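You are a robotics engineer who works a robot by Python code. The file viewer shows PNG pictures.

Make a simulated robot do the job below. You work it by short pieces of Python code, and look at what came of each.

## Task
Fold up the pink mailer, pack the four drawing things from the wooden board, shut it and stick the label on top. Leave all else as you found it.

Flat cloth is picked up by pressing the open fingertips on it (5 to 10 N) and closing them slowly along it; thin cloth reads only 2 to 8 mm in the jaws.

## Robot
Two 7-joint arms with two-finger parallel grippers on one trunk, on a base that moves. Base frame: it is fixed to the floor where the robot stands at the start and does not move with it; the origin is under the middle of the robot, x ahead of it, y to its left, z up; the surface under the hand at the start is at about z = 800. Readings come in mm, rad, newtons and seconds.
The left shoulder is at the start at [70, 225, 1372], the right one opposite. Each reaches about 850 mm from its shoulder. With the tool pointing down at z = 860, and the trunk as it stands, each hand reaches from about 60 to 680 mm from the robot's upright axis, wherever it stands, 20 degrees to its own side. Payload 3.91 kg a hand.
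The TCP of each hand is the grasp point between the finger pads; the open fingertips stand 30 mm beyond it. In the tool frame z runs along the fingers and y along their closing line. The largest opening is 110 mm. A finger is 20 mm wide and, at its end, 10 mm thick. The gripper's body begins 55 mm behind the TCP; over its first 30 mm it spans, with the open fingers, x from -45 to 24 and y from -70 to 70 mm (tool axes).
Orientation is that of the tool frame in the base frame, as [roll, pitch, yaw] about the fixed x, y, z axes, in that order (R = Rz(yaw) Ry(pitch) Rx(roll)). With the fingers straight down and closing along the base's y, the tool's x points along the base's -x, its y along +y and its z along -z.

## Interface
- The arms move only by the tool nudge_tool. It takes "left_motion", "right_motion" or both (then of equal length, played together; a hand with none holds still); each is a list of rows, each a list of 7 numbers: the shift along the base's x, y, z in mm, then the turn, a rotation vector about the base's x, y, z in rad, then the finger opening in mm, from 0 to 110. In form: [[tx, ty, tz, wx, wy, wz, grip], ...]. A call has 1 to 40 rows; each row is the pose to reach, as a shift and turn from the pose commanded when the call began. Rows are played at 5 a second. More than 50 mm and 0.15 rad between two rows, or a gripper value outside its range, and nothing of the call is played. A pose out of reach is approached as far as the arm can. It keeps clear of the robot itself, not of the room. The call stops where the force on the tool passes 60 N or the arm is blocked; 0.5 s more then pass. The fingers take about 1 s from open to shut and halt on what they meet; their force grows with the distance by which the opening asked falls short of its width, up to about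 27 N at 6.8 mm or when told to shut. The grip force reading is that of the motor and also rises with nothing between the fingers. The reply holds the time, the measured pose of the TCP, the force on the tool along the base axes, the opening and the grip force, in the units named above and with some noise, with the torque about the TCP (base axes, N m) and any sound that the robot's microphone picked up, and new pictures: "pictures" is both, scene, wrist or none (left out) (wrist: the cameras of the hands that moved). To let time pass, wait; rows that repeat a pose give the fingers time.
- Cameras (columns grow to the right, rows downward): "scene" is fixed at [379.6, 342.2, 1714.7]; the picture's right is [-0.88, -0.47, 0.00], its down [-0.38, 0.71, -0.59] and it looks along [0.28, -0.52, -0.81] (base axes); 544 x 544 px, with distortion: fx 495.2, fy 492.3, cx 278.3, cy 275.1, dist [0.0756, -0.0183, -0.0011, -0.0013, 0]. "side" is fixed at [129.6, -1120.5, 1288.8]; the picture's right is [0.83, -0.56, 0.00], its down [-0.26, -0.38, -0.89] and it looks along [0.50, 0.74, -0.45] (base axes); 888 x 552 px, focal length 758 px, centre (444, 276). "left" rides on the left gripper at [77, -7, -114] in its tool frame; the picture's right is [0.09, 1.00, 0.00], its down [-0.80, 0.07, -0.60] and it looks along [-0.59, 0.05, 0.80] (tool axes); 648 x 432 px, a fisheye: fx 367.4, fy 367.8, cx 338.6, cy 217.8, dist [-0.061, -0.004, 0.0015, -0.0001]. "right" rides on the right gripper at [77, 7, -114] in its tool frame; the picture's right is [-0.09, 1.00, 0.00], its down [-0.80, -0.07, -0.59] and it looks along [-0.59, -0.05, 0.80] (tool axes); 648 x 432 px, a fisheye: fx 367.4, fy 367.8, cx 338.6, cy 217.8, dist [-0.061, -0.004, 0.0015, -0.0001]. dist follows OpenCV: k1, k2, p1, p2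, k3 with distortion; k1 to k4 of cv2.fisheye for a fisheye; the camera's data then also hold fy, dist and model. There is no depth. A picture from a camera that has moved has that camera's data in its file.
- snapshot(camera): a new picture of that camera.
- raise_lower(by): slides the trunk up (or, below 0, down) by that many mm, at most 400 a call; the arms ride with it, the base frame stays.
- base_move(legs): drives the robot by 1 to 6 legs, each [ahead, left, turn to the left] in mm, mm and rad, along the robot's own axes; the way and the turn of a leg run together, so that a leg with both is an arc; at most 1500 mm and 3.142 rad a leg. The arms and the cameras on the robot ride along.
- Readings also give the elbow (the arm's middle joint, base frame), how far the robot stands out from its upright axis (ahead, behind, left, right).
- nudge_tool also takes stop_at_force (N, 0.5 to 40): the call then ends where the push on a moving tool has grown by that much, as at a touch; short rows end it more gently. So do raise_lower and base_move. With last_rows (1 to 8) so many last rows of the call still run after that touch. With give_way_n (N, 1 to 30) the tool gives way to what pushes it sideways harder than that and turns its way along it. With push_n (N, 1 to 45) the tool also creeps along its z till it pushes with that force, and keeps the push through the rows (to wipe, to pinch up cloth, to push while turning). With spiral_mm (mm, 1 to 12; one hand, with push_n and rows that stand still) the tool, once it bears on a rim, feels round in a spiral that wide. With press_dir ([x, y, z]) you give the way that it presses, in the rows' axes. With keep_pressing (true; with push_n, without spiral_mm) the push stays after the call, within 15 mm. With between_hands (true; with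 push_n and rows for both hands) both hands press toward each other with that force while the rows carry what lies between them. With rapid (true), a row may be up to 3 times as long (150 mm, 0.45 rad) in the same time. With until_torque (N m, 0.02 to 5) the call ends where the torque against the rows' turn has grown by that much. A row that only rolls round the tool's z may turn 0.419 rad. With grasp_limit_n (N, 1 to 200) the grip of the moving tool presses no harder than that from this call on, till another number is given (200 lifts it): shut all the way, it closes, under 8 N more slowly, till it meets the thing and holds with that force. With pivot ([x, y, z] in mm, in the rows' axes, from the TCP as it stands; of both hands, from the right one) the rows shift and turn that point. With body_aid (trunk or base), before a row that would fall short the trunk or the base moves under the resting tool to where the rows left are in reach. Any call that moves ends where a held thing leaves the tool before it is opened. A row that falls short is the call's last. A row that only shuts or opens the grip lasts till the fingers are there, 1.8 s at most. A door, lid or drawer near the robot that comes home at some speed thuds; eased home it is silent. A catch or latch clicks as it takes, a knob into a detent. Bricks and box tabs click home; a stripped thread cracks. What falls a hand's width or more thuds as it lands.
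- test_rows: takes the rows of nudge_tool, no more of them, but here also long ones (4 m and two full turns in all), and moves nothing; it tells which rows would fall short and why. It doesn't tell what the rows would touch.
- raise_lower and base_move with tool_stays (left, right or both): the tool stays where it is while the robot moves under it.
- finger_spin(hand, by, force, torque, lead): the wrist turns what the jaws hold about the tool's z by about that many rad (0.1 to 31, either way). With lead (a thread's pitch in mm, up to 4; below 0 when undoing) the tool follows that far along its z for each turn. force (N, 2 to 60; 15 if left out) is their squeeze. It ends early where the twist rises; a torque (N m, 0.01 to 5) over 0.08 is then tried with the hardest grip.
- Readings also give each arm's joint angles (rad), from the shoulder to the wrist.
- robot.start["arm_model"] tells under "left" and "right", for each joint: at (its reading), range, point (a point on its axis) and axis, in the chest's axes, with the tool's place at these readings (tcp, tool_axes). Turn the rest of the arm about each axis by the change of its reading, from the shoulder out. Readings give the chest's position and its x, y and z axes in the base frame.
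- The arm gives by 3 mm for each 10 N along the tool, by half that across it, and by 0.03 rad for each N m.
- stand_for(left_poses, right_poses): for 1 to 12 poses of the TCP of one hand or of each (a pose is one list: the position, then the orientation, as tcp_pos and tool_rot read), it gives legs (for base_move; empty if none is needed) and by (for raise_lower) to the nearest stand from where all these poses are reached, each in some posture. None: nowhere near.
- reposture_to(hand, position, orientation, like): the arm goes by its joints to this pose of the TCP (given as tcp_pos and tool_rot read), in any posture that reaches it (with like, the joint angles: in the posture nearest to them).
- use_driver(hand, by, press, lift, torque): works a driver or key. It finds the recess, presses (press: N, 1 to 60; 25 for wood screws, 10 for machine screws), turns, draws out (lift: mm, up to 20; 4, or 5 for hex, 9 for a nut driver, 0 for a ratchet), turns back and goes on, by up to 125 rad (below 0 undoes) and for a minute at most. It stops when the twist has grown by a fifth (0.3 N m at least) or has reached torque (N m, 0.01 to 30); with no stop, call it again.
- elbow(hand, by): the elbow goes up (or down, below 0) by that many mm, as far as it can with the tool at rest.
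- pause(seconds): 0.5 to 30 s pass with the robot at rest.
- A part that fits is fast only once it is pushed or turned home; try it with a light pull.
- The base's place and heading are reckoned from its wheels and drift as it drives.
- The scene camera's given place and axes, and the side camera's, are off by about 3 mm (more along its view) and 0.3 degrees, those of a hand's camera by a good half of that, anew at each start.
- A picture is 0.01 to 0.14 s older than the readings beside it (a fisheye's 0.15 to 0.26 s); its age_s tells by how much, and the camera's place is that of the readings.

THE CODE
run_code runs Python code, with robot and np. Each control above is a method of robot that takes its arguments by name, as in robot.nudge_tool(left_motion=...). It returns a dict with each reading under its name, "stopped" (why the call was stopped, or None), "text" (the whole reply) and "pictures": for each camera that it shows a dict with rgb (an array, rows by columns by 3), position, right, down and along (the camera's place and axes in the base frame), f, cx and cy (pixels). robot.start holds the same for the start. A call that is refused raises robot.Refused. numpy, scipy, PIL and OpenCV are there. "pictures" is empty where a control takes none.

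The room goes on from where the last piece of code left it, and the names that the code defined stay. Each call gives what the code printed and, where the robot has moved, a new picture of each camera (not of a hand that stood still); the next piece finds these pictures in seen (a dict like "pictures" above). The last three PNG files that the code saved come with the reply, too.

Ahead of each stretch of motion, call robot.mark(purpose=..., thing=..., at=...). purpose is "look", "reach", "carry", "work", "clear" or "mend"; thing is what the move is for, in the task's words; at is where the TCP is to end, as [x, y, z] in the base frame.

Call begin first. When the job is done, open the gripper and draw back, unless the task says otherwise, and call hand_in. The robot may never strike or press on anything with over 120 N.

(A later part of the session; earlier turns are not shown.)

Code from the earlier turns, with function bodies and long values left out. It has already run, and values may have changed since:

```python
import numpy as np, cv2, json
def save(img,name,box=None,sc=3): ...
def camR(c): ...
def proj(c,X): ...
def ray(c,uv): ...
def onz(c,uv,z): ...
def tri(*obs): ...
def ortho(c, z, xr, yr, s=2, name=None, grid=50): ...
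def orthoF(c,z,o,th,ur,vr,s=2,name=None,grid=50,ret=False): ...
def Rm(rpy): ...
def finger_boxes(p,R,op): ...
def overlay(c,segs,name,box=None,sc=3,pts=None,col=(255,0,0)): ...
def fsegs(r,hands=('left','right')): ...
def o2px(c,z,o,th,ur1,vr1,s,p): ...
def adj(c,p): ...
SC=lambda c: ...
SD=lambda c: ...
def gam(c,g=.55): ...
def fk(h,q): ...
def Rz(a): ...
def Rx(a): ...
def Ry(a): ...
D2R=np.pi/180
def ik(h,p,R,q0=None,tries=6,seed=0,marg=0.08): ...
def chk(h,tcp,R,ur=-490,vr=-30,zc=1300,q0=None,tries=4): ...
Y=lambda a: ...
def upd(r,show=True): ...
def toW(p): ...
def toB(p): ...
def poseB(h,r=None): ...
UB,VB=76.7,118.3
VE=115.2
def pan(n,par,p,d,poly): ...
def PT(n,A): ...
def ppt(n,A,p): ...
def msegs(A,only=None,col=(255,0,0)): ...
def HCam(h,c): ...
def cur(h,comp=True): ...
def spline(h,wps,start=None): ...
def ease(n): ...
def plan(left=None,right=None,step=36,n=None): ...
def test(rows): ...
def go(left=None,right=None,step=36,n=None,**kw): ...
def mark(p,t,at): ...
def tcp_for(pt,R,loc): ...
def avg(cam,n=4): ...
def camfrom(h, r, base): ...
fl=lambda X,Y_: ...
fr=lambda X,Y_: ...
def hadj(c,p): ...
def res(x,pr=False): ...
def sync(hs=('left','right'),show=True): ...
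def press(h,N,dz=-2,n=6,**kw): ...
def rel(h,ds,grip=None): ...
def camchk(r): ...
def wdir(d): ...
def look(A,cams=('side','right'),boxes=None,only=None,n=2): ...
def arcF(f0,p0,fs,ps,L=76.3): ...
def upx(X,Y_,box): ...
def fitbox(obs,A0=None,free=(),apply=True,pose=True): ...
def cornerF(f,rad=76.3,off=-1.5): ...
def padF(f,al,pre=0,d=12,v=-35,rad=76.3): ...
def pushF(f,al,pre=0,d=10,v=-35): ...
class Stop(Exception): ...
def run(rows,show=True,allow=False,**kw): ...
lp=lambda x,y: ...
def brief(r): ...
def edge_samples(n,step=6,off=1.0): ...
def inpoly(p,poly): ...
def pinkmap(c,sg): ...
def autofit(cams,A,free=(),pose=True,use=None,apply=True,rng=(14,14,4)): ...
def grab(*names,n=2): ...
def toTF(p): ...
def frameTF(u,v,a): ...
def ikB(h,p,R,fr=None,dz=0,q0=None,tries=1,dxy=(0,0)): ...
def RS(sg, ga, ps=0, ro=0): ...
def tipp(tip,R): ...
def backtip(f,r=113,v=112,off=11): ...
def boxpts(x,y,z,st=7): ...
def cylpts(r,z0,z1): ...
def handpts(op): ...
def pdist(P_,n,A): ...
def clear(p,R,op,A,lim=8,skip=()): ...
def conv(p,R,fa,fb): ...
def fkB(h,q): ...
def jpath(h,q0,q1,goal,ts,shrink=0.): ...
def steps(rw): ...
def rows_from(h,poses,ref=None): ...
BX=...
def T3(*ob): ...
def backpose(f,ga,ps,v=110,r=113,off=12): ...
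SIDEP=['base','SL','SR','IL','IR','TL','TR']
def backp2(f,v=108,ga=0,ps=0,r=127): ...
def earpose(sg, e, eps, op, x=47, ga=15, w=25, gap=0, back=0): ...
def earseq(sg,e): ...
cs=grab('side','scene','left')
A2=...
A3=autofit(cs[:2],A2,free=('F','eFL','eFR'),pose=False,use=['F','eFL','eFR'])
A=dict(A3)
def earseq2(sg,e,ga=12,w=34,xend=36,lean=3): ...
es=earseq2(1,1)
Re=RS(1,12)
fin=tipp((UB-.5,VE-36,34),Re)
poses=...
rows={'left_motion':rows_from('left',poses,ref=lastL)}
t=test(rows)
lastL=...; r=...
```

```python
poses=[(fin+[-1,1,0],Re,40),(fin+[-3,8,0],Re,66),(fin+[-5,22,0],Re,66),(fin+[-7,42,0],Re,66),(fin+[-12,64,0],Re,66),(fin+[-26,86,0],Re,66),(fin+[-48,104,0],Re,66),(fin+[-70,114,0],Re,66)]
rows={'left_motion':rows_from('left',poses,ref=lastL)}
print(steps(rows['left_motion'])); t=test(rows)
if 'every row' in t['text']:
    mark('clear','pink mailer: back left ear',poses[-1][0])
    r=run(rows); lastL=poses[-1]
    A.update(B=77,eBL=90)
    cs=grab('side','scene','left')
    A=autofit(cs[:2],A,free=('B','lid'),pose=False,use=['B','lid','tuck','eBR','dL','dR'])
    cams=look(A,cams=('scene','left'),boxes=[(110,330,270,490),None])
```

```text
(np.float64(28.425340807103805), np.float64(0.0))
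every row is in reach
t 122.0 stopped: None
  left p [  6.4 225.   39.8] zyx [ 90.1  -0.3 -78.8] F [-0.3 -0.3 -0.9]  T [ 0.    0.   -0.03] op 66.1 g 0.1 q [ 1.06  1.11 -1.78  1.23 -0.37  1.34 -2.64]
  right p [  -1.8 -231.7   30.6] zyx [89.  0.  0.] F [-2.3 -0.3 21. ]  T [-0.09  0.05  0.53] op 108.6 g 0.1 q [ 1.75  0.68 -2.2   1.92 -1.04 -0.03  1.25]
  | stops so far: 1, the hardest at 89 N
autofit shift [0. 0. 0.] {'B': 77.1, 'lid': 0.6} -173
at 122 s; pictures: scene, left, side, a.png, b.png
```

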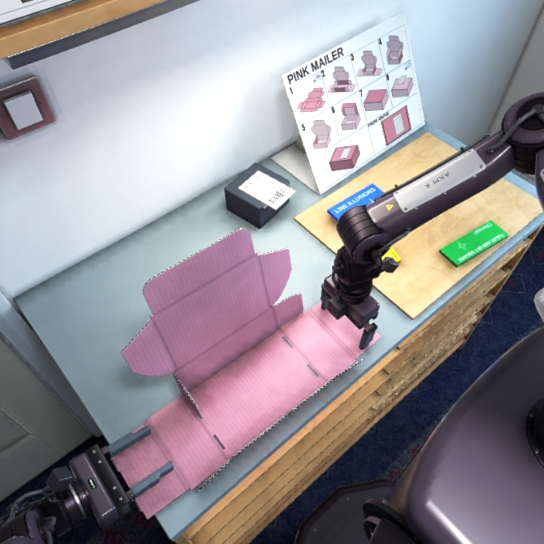

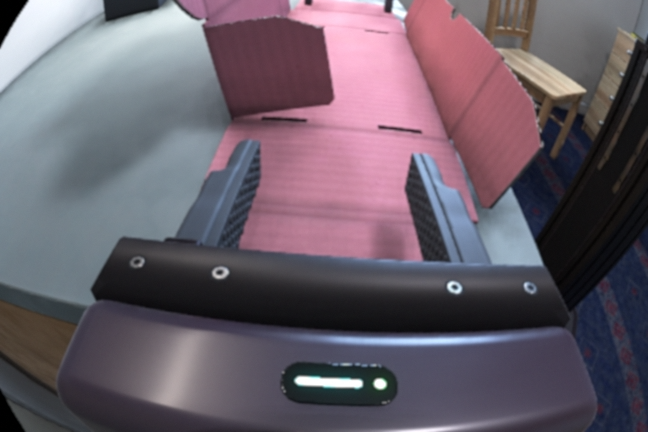

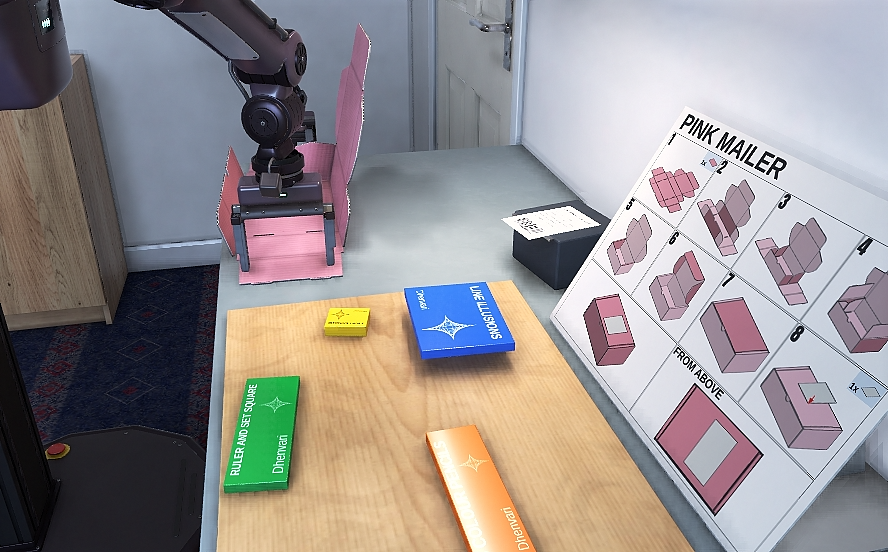

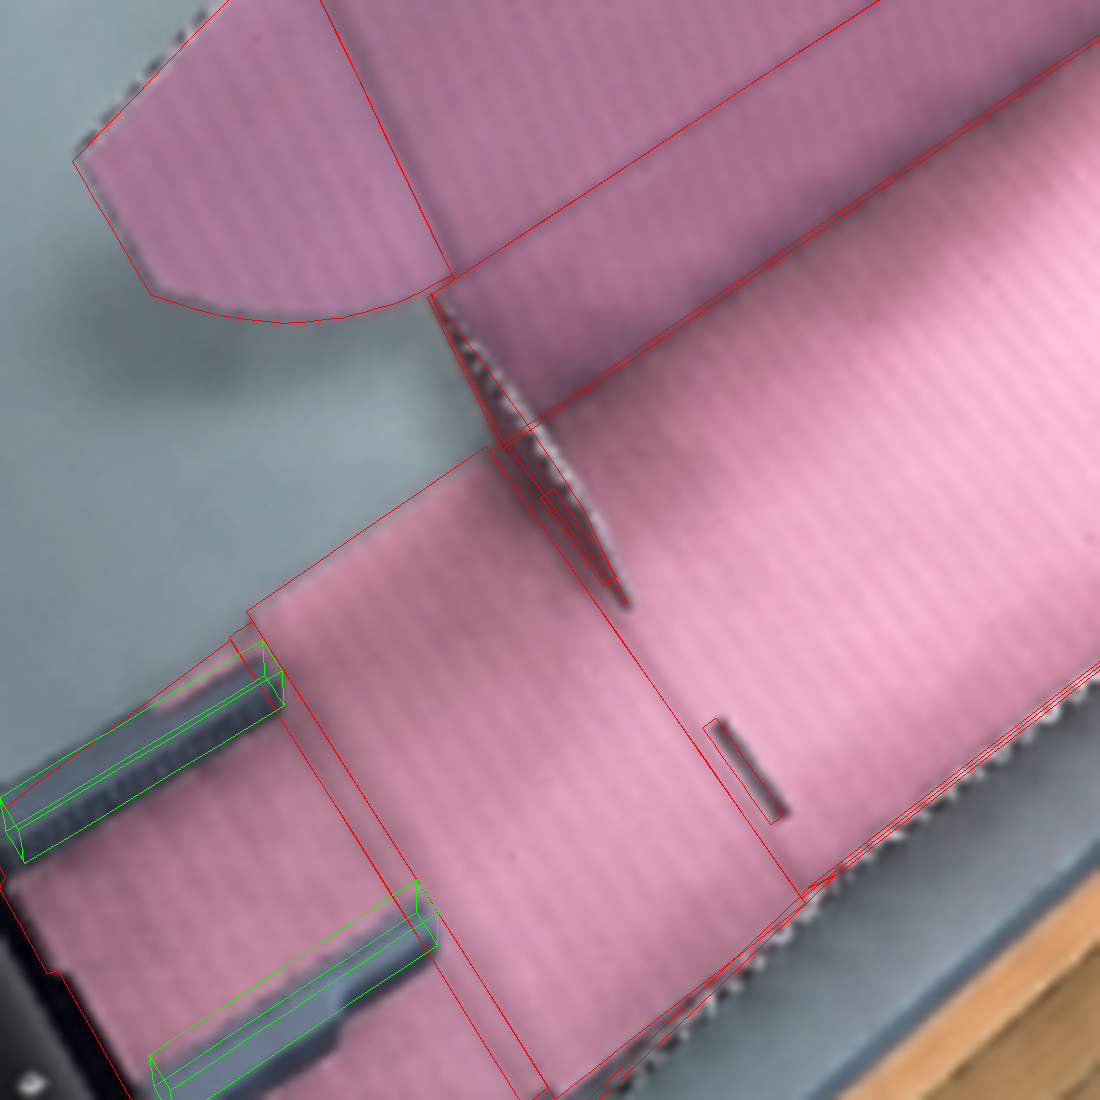

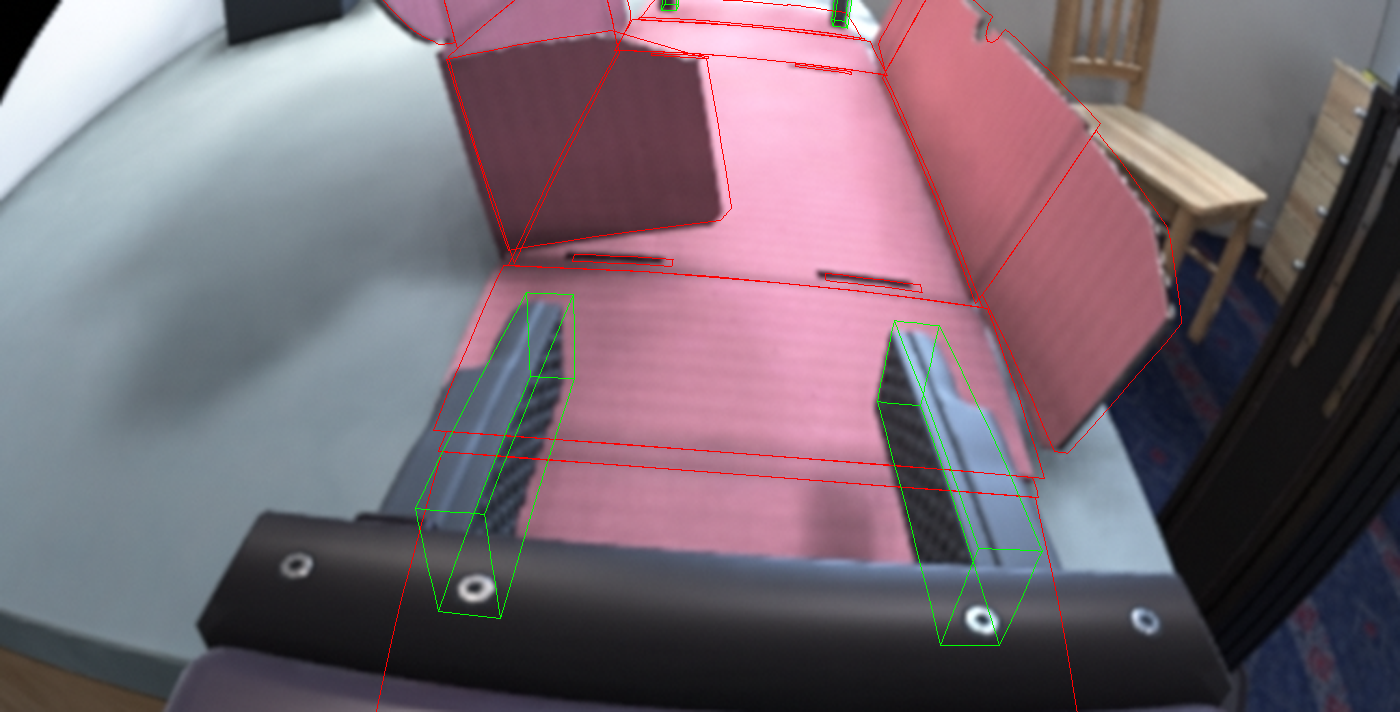

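```python
es=earseq2(1,-1)
finF=tipp((-(UB-.5),VE-36,34),Re)
app=[(np.array(p,float),Re,66) for p in [(-16,227,40.2),(-52,228,40.2),(-90,228,40.2),(-124,227,40.2),(-146,221,40.2),(-150,206,40.2),(-136,197,40.2)]]
for p,R,g in app: print(p,clear(p,R,g,A,lim=8))
for p,R,g,eps in es:
    o=[]
    for F in (73,92):
        At=dict(A); At.update(F=F,eFL=eps); o.append(clear(p,R,g,At,lim=8,skip=('eFL',)))
    print(eps,p.round(1),g,o)
poses=app+[(p,R,g) for p,R,g,e_ in es[:-2]]+[(finF+[-1,0,0],Re,8),(finF,Re,4),(finF,Re,4),(finF,Re,4)]
rows={'left_motion':rows_from('left',poses,ref=lastL)}
print(steps(rows['left_motion'])); t=test(rows)
q=None
for p,R,g in poses[::3]:
    e_,q,P_=ikB('left',p,R,q0=q); print(round(e_,1),np.round(q,2),P_[3].round(0),P_[5].round(0))
```

```text
[-16.  227.   40.2] []
[-52.  228.   40.2] []
[-90.  228.   40.2] []
[-124.   227.    40.2] []
[-146.   221.    40.2] [('f-', 'eFL', 3.4)]
[-150.   206.    40.2] [('f-', 'eFL', 5.8)]
[-136.   197.    40.2] [('f-', 'eFL', -1.5)]
4 [-119.2  195.6   40.2] 66 [[], []]
16 [-108.9  194.1   40.2] 66 [[], []]
31 [-96.7 189.3  40.2] 66 [[], []]
47 [-85.7 180.8  40.2] 66 [[], []]
63 [-77.3 169.7  40.2] 66 [[], []]
77 [-72.8 158.3  40.2] 66 [[], []]
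88 [-71.3 148.9  40.2] 66 [[], []]
98 [-70.4 141.1  40.2] 66 [[], []]
112 [-71.7 131.3  40.2] 62 [[], []]
127 [-72.6 122.1  40.2] 52 [[('f+', 'F', 5.4)], []]
142 [-75.  115.8  40.2] 40 [[('f+', 'F', 1.4)], []]
156 [-77.8 112.4  40.2] 28 [[('f+', 'F', -1.4)], []]
167 [-79.1 110.9  40.2] 17 [[('f+', 'F', -1.5)], [('f-', 'F', 3.2)]]
173 [-78.2 108.5  40.2] 8 [[('f+', 'F', -1.5)], [('f+', 'F', 5.4), ('f-', 'F', -0.3)]]
177 [-78.2 108.5  40.2] 4 [[('f+', 'F', -1.5), ('f-', 'F', 6.9)], [('f+', 'F', 3.4), ('f-', 'F', -1.5)]]
(np.float64(37.99999999999999), np.float64(0.0))
every row is in reach
0.0 [ 1.22  1.17 -2.11  1.35  0.11  1.31 -2.31] [-260.  429.  350.] [-20. 413.  82.]
0.0 [ 0.83  1.44 -1.66  1.63 -0.48  1.21 -2.87] [-339.  451.  363.] [-128.  413.   82.]
0.0 [ 0.59  1.45 -1.44  1.72 -0.45  1.13 -2.84] [-349.  451.  360.] [-140.  383.   82.]
0.0 [ 0.8   1.37 -1.6   1.65 -0.42  1.13 -2.76] [-325.  446.  348.] [-101.  375.   82.]
0.0 [ 0.85  1.29 -1.62  1.65 -0.35  1.07 -2.67] [-306.  440.  337.] [-77. 344.  82.]
0.0 [ 0.81  1.27 -1.58  1.69 -0.34  1.   -2.64] [-303.  438.  329.] [-76. 317.  82.]
0.0 [ 0.76  1.26 -1.53  1.74 -0.33  0.94 -2.63] [-304.  437.  324.] [-82. 298.  82.]
0.1 [ 0.76  1.25 -1.53  1.74 -0.33  0.93 -2.63] [-303.  436.  323.] [-80. 294.  82.]
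at 122 s; pictures: scene, side
```

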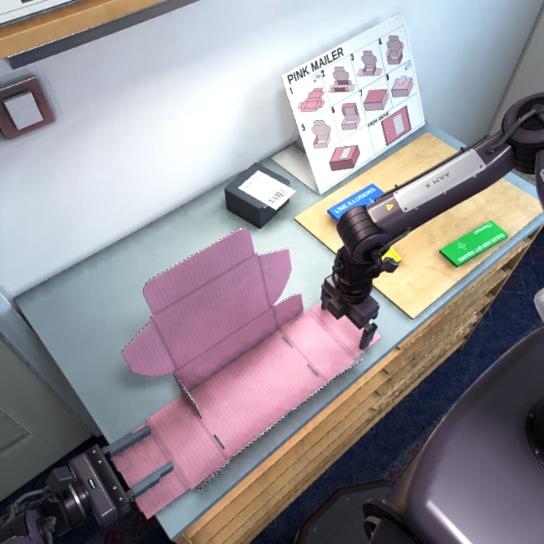

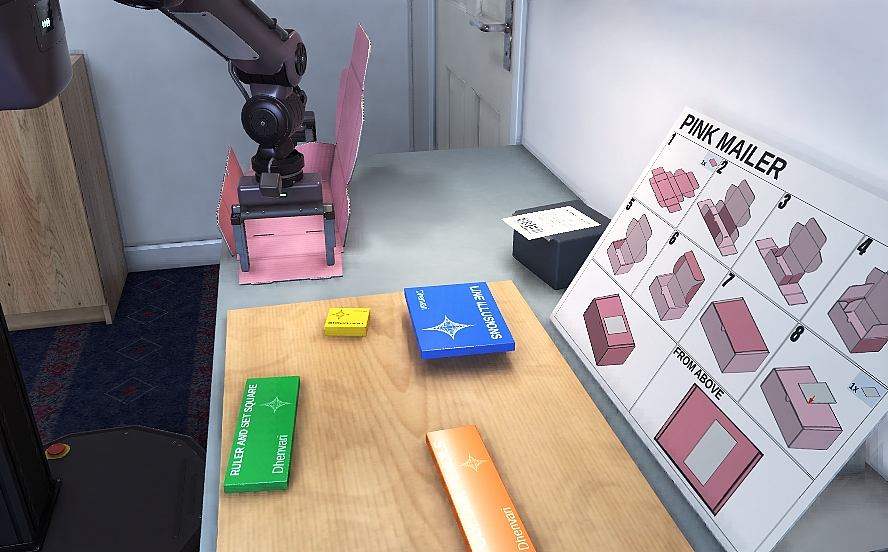

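```python
app=[(np.array(p,float),Re,66) for p in [(-14,227,40.2),(-50,229,40.2),(-90,231,40.2),(-126,231,40.2),(-150,227,40.2),(-156,211,40.2),(-145,198,40.2),(-131,196,40.2)]]
poses=app+[(p,R,g) for p,R,g,e_ in es[:-2]]+[(finF+[-1,0,0],Re,8),(finF,Re,4),(finF,Re,4),(finF,Re,4)]
rows={'left_motion':rows_from('left',poses,ref=lastL)}
print(steps(rows['left_motion'])); t=test(rows)
if 'every row' in t['text']:
    mark('work','pink mailer: front left ear',finF)
    r=run(rows); lastL=poses[-1]
    A.update(F=89,eFL=170)
    cams=look(A,cams=('scene','left'),boxes=[(110,370,290,544),None])
```

```text
(np.float64(40.049968789001575), np.float64(0.0))
every row is in reach
t 130.1 stopped: None
  left p [-73.5 110.1  40.4] zyx [ 89.7  -0.8 -78.3] F [ 4.6 -2.  -0.2] Fm [ 4.58 -1.92 -0.09] T [-0.01 -0.23  0.32] op 7.1 g 15.3 q [ 0.92  1.25 -1.75  1.74 -0.18  0.95 -2.56]
  right p [  -1.7 -231.7   30.6] zyx [88.7 -0.   0.1] F [-2.9  0.3 20.9] Fm [-2.34  0.47 21.64] T [-0.02  0.07  0.44] op 108.7 g 0.0 q [ 1.75  0.67 -2.19  1.92 -1.04 -0.03  1.26]
  | stops so far: 1, the hardest at 89 N
at 130 s; pictures: scene, left, side, a.png, b.png
```

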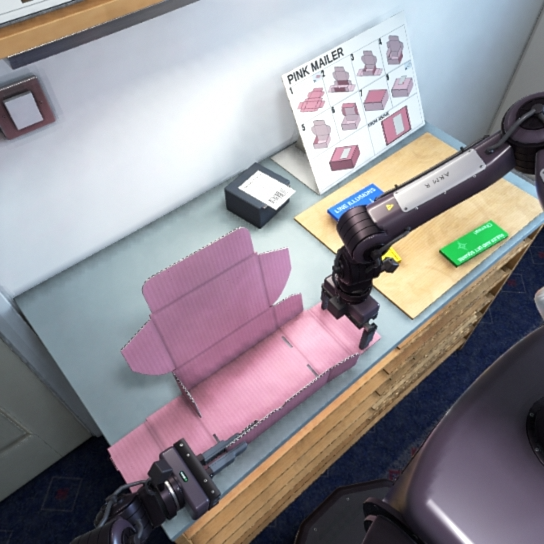

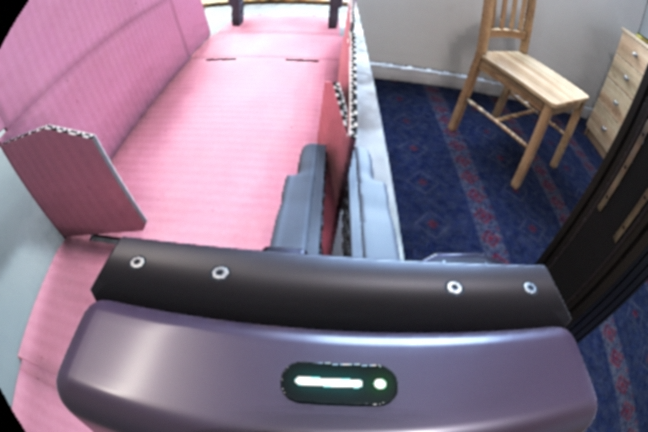

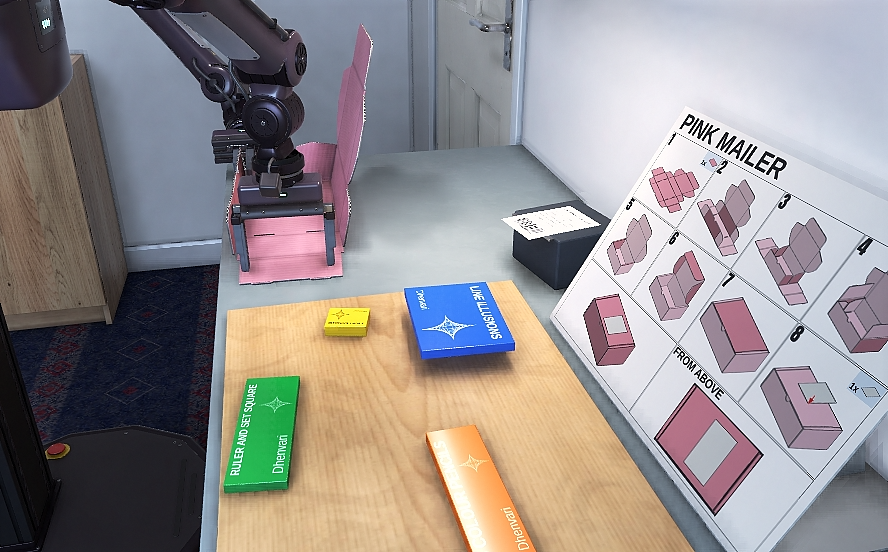

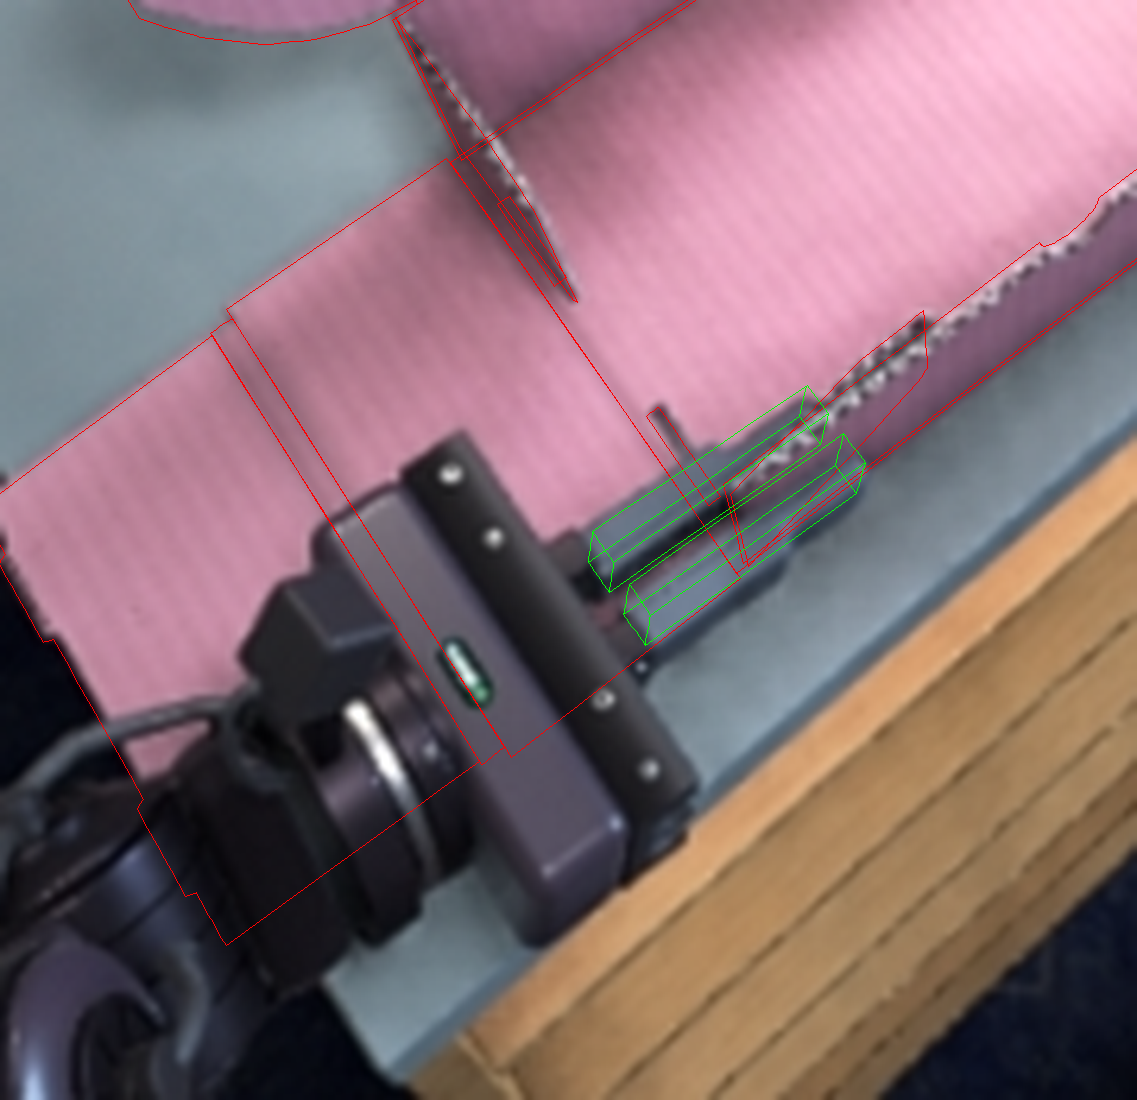

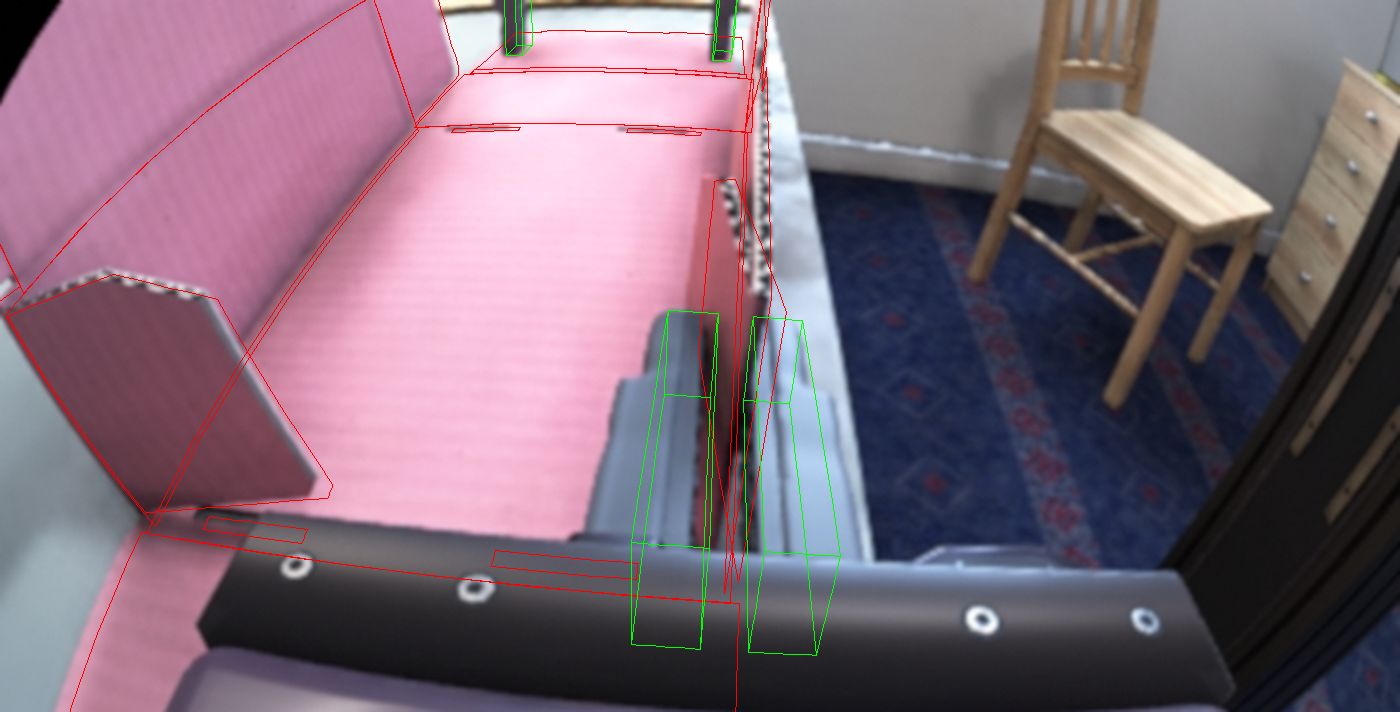

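```python
Rh=Ry(2*D2R)@Y(90)
UH=-24.0; VH=-56
wps=[((-2,-230,62),Y(90),110),((-4,-205,108),Y(90),110),((-18,-150,122),Rh,110),((UH-2.5,-85,118),Rh,110),((UH-2.5,VH-3,88),Rh,110),((UH-1.5,VH,55),Rh,110),((UH,VH,35),Rh,110)]
rows=plan(right=wps,step=34)
f,L=spline('right',wps)
for t_ in np.linspace(0,1,15):
    p,R,g=f(t_); print(p.round(0),clear(p,R,g,A,lim=5))
t=test(rows)
```

```text
[  -1. -232.   24.] [('f+', 'table', -3.2), ('f+', 'IR', -0.7), ('f-', 'table', -3.1), ('f-', 'IR', -0.8)]
[  -2. -231.   47.] []
[  -2. -229.   68.] []
[  -3. -220.   90.] []
[  -4. -207.  107.] []
[  -7. -189.  115.] []
[ -14. -167.  120.] []
[ -19. -145.  122.] []
[ -23. -122.  121.] []
[ -26. -100.  120.] []
[-26. -81. 117.] []
[-26. -64. 100.] [('f+', 'F', 3.4)]
[-26. -58.  79.] [('f+', 'F', 2.6)]
[-26. -56.  57.] [('f+', 'F', 1.2)]
[-24. -56.  35.] [('f+', 'F', -1.3), ('f+m', 'F', 3.9), ('f-', 'base', 2.5)]
every row is in reach
at 130 s; pictures: scene, side
```

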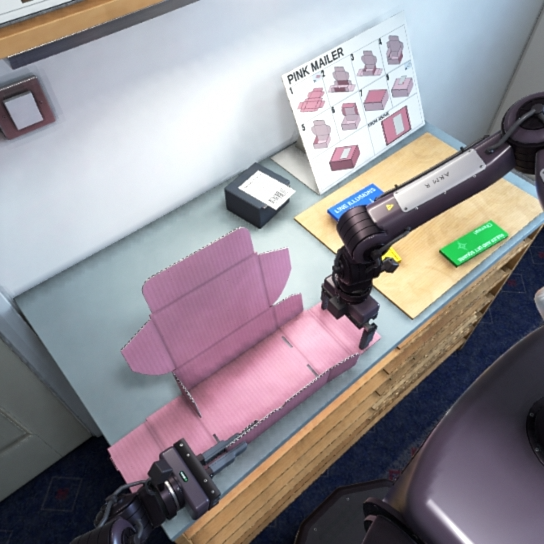

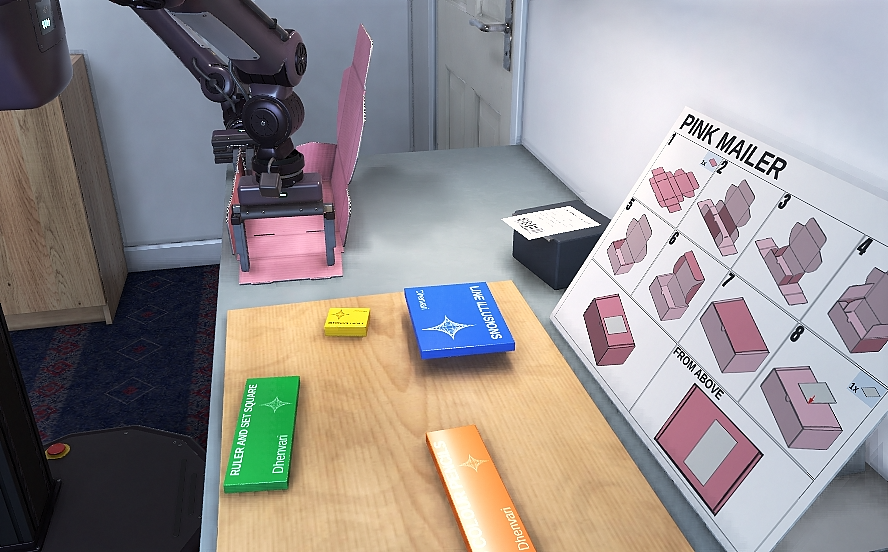

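```python
wps=[((-2,-230,62),Y(90),110),((-4,-205,110),Y(90),110),((-20,-150,124),Rh,110),((UH-8,-85,120),Rh,110),((UH-8,VH-3,88),Rh,110),((UH-5,VH,58),Rh,110),((UH-1,VH,37),Rh,110)]
mark('reach','pink mailer: hold floor and front wall',(UH,VH,30))
r=go(right=wps,step=34)
cs=grab('side','scene')
old=dict(BX); autofit(cs,A,pose=True,use=SIDEP,apply=False)
cams=look(A,cams=('side','scene','right'))
```

```text
t 132.8 stopped: None
  left p [-75.1 109.1  40.7] zyx [ 90.3  -0.3 -78.3] F [ 2.2  0.1 -0.8]  T [0.05 0.03 0.23] op 6.7 g 14.6 q [ 0.92  1.26 -1.75  1.74 -0.19  0.95 -2.56]
  right p [-25.2 -57.3  36. ] zyx [89.3  2.4  0.1] F [-1.4 -0.2  1. ]  T [-0.02 -0.01  0.01] op 109.9 g 0.0 q [ 1.66  0.17 -2.02  1.7  -1.13  0.07  1.58]
  | stops so far: 1, the hardest at 89 N
autofit shift [-2.64 -1.33 -0.34] {} -123
at 133 s; pictures: scene, right, left, side, a.png, b.png, c.png
```

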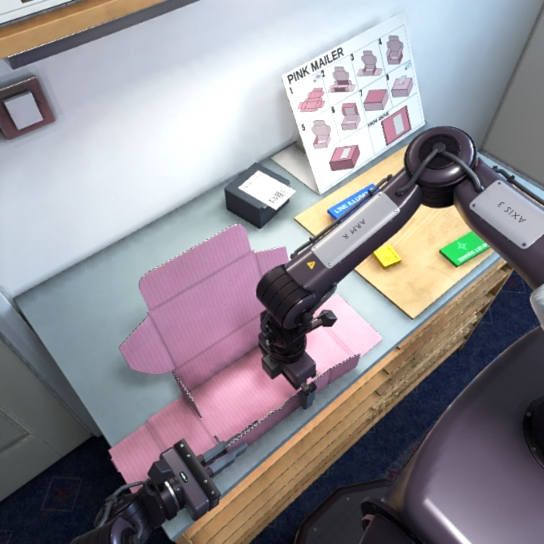

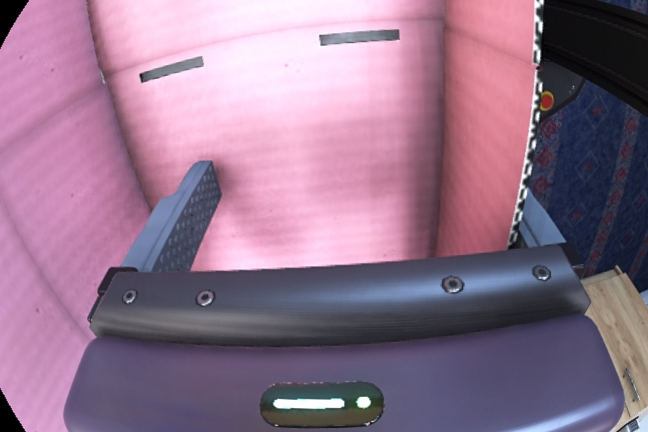

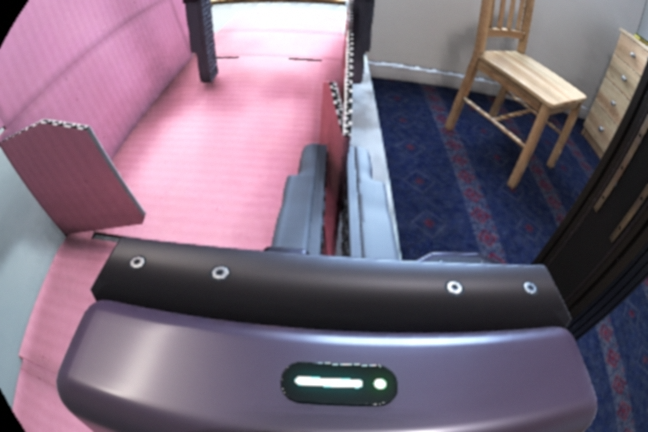

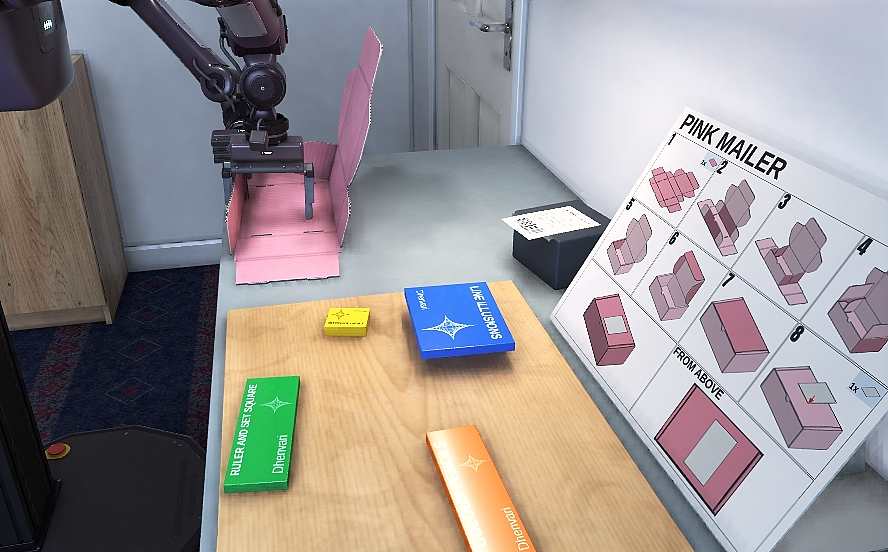

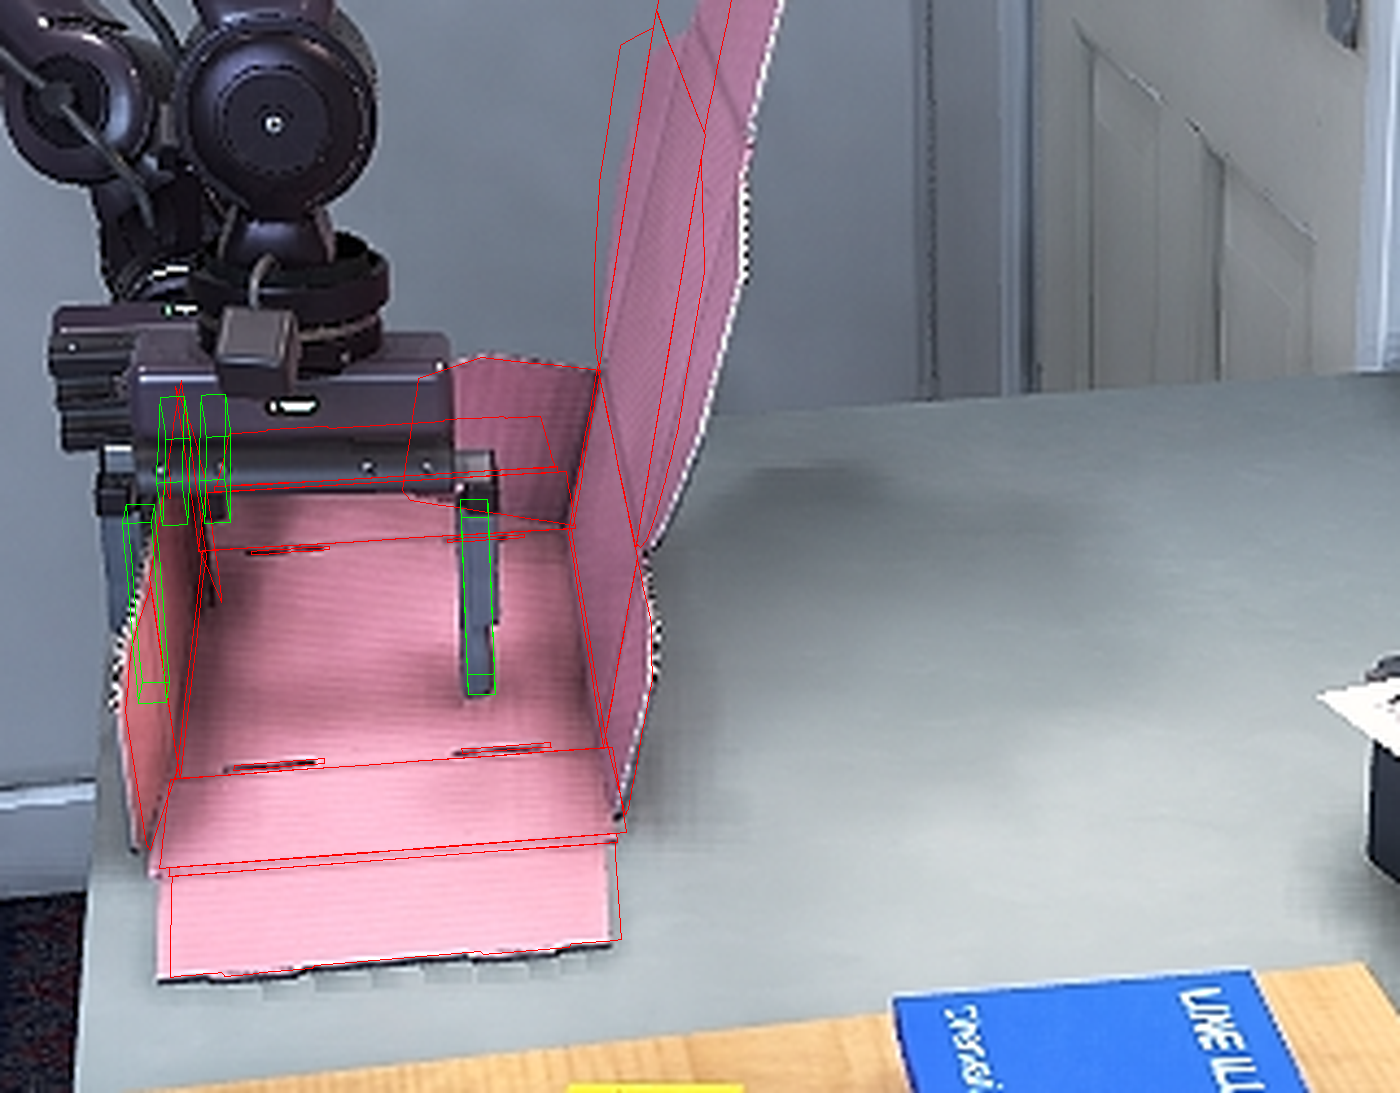

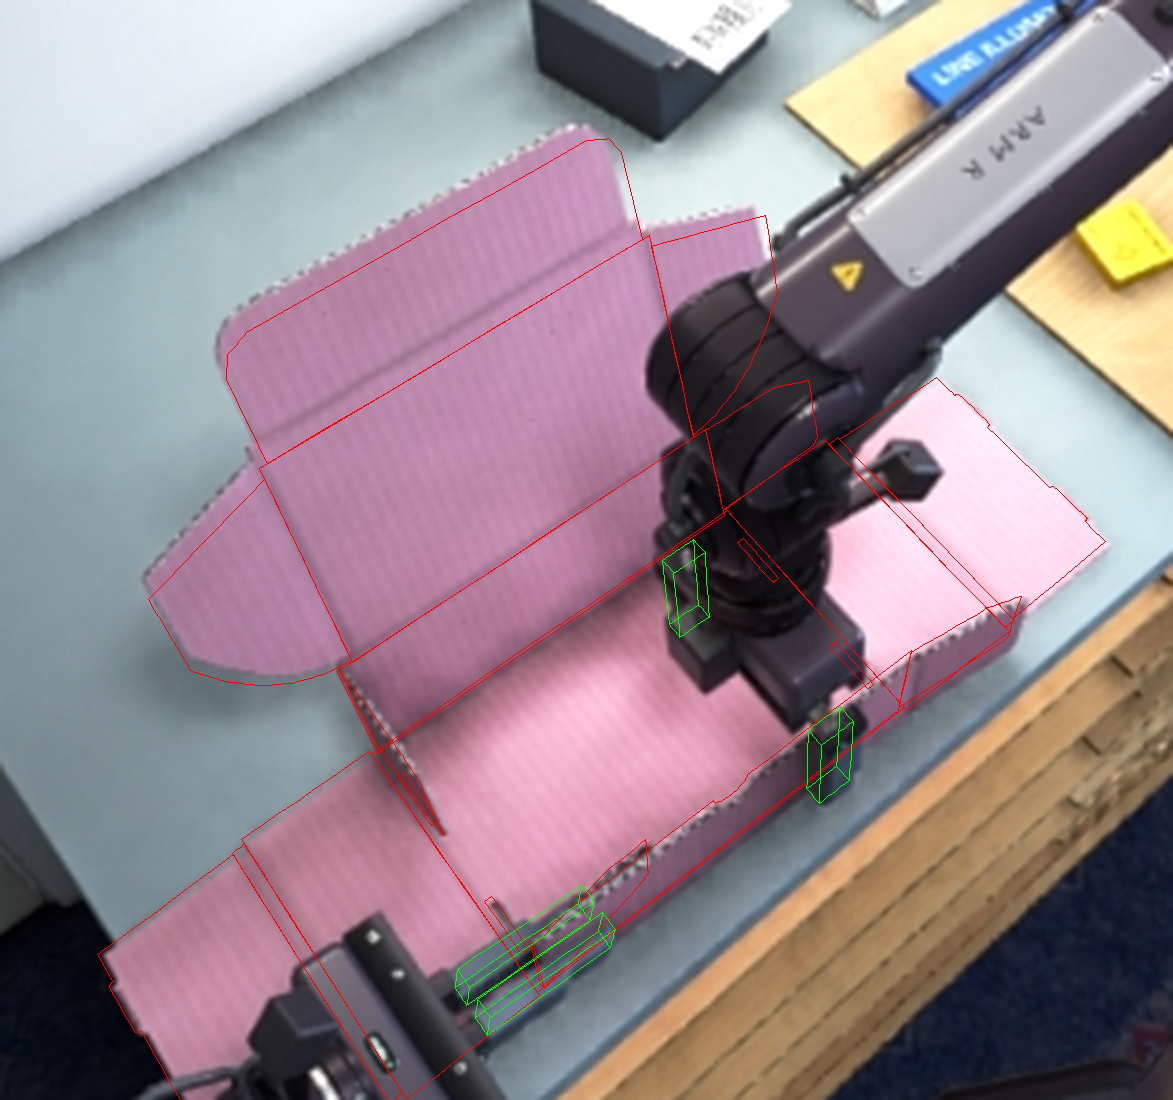

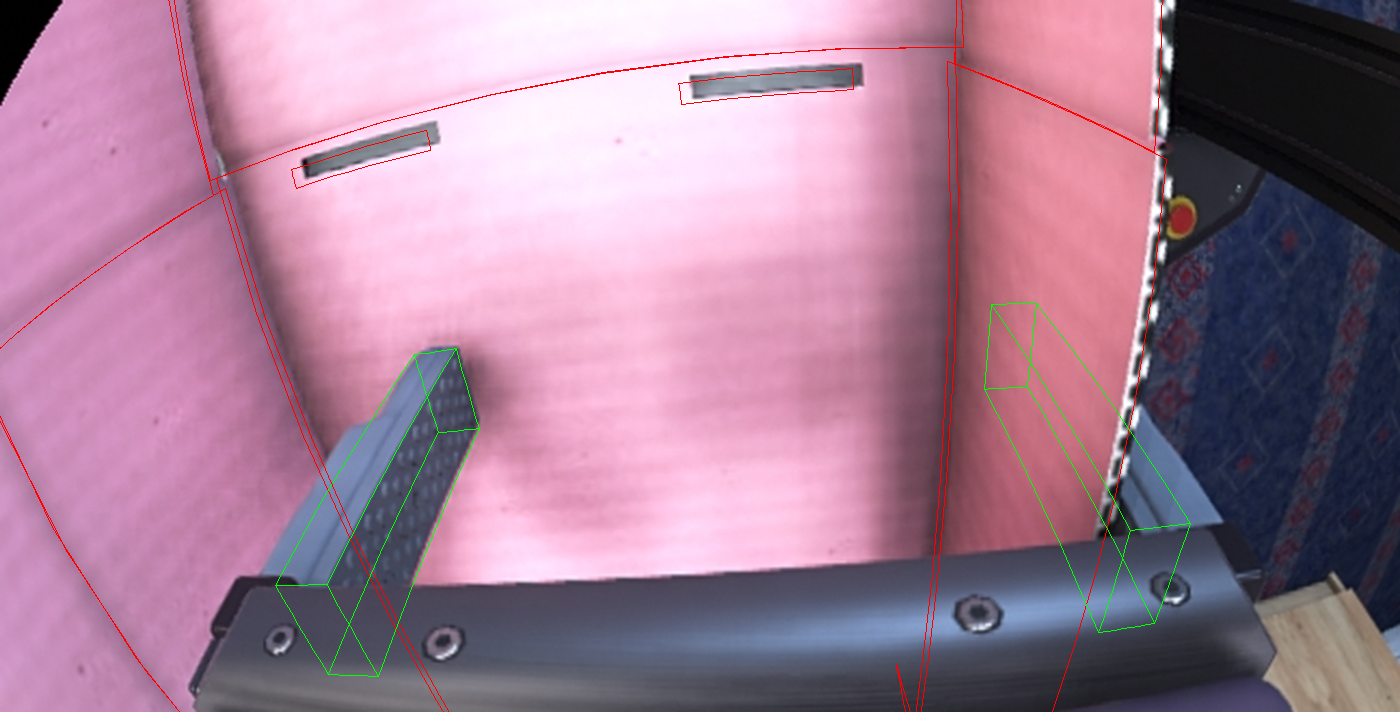

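```python
cs=grab('side','scene','right','left')
old=dict(BX); old['c']=BX['c'].copy()
A=autofit(cs[:2],A,pose=True,use=SIDEP)
A=autofit(cs[:2],A,free=('B','lid','tuck'),pose=False,use=['B','lid','tuck','eBR','dL','dR'])
A=autofit(cs[:2],A,free=('F',),pose=False,use=['F','eFR'])
lastL=(*conv(lastL[0],lastL[1],old,BX),lastL[2]); print(lastL[0],poseB('left')[0],poseB('right')[0], toTF(toW([0,0,0])))
cams=look(A,cams=('side','left','right'),boxes=[(200,10,480,290),None,None])
```

```text
autofit shift [-2.64 -1.33 -0.34] {} -124
autofit shift [0. 0. 0.] {'B': 73.8, 'lid': -1.0, 'tuck': -0.0} -172
autofit shift [0. 0. 0.] {'F': 88.9} -20
[-74.21 109.43  40.24] [-73.14 110.02  40.67] [-22.25 -56.08  35.97] [535.54  43.9  802.03]
at 133 s; pictures: a.png, b.png, c.png
```

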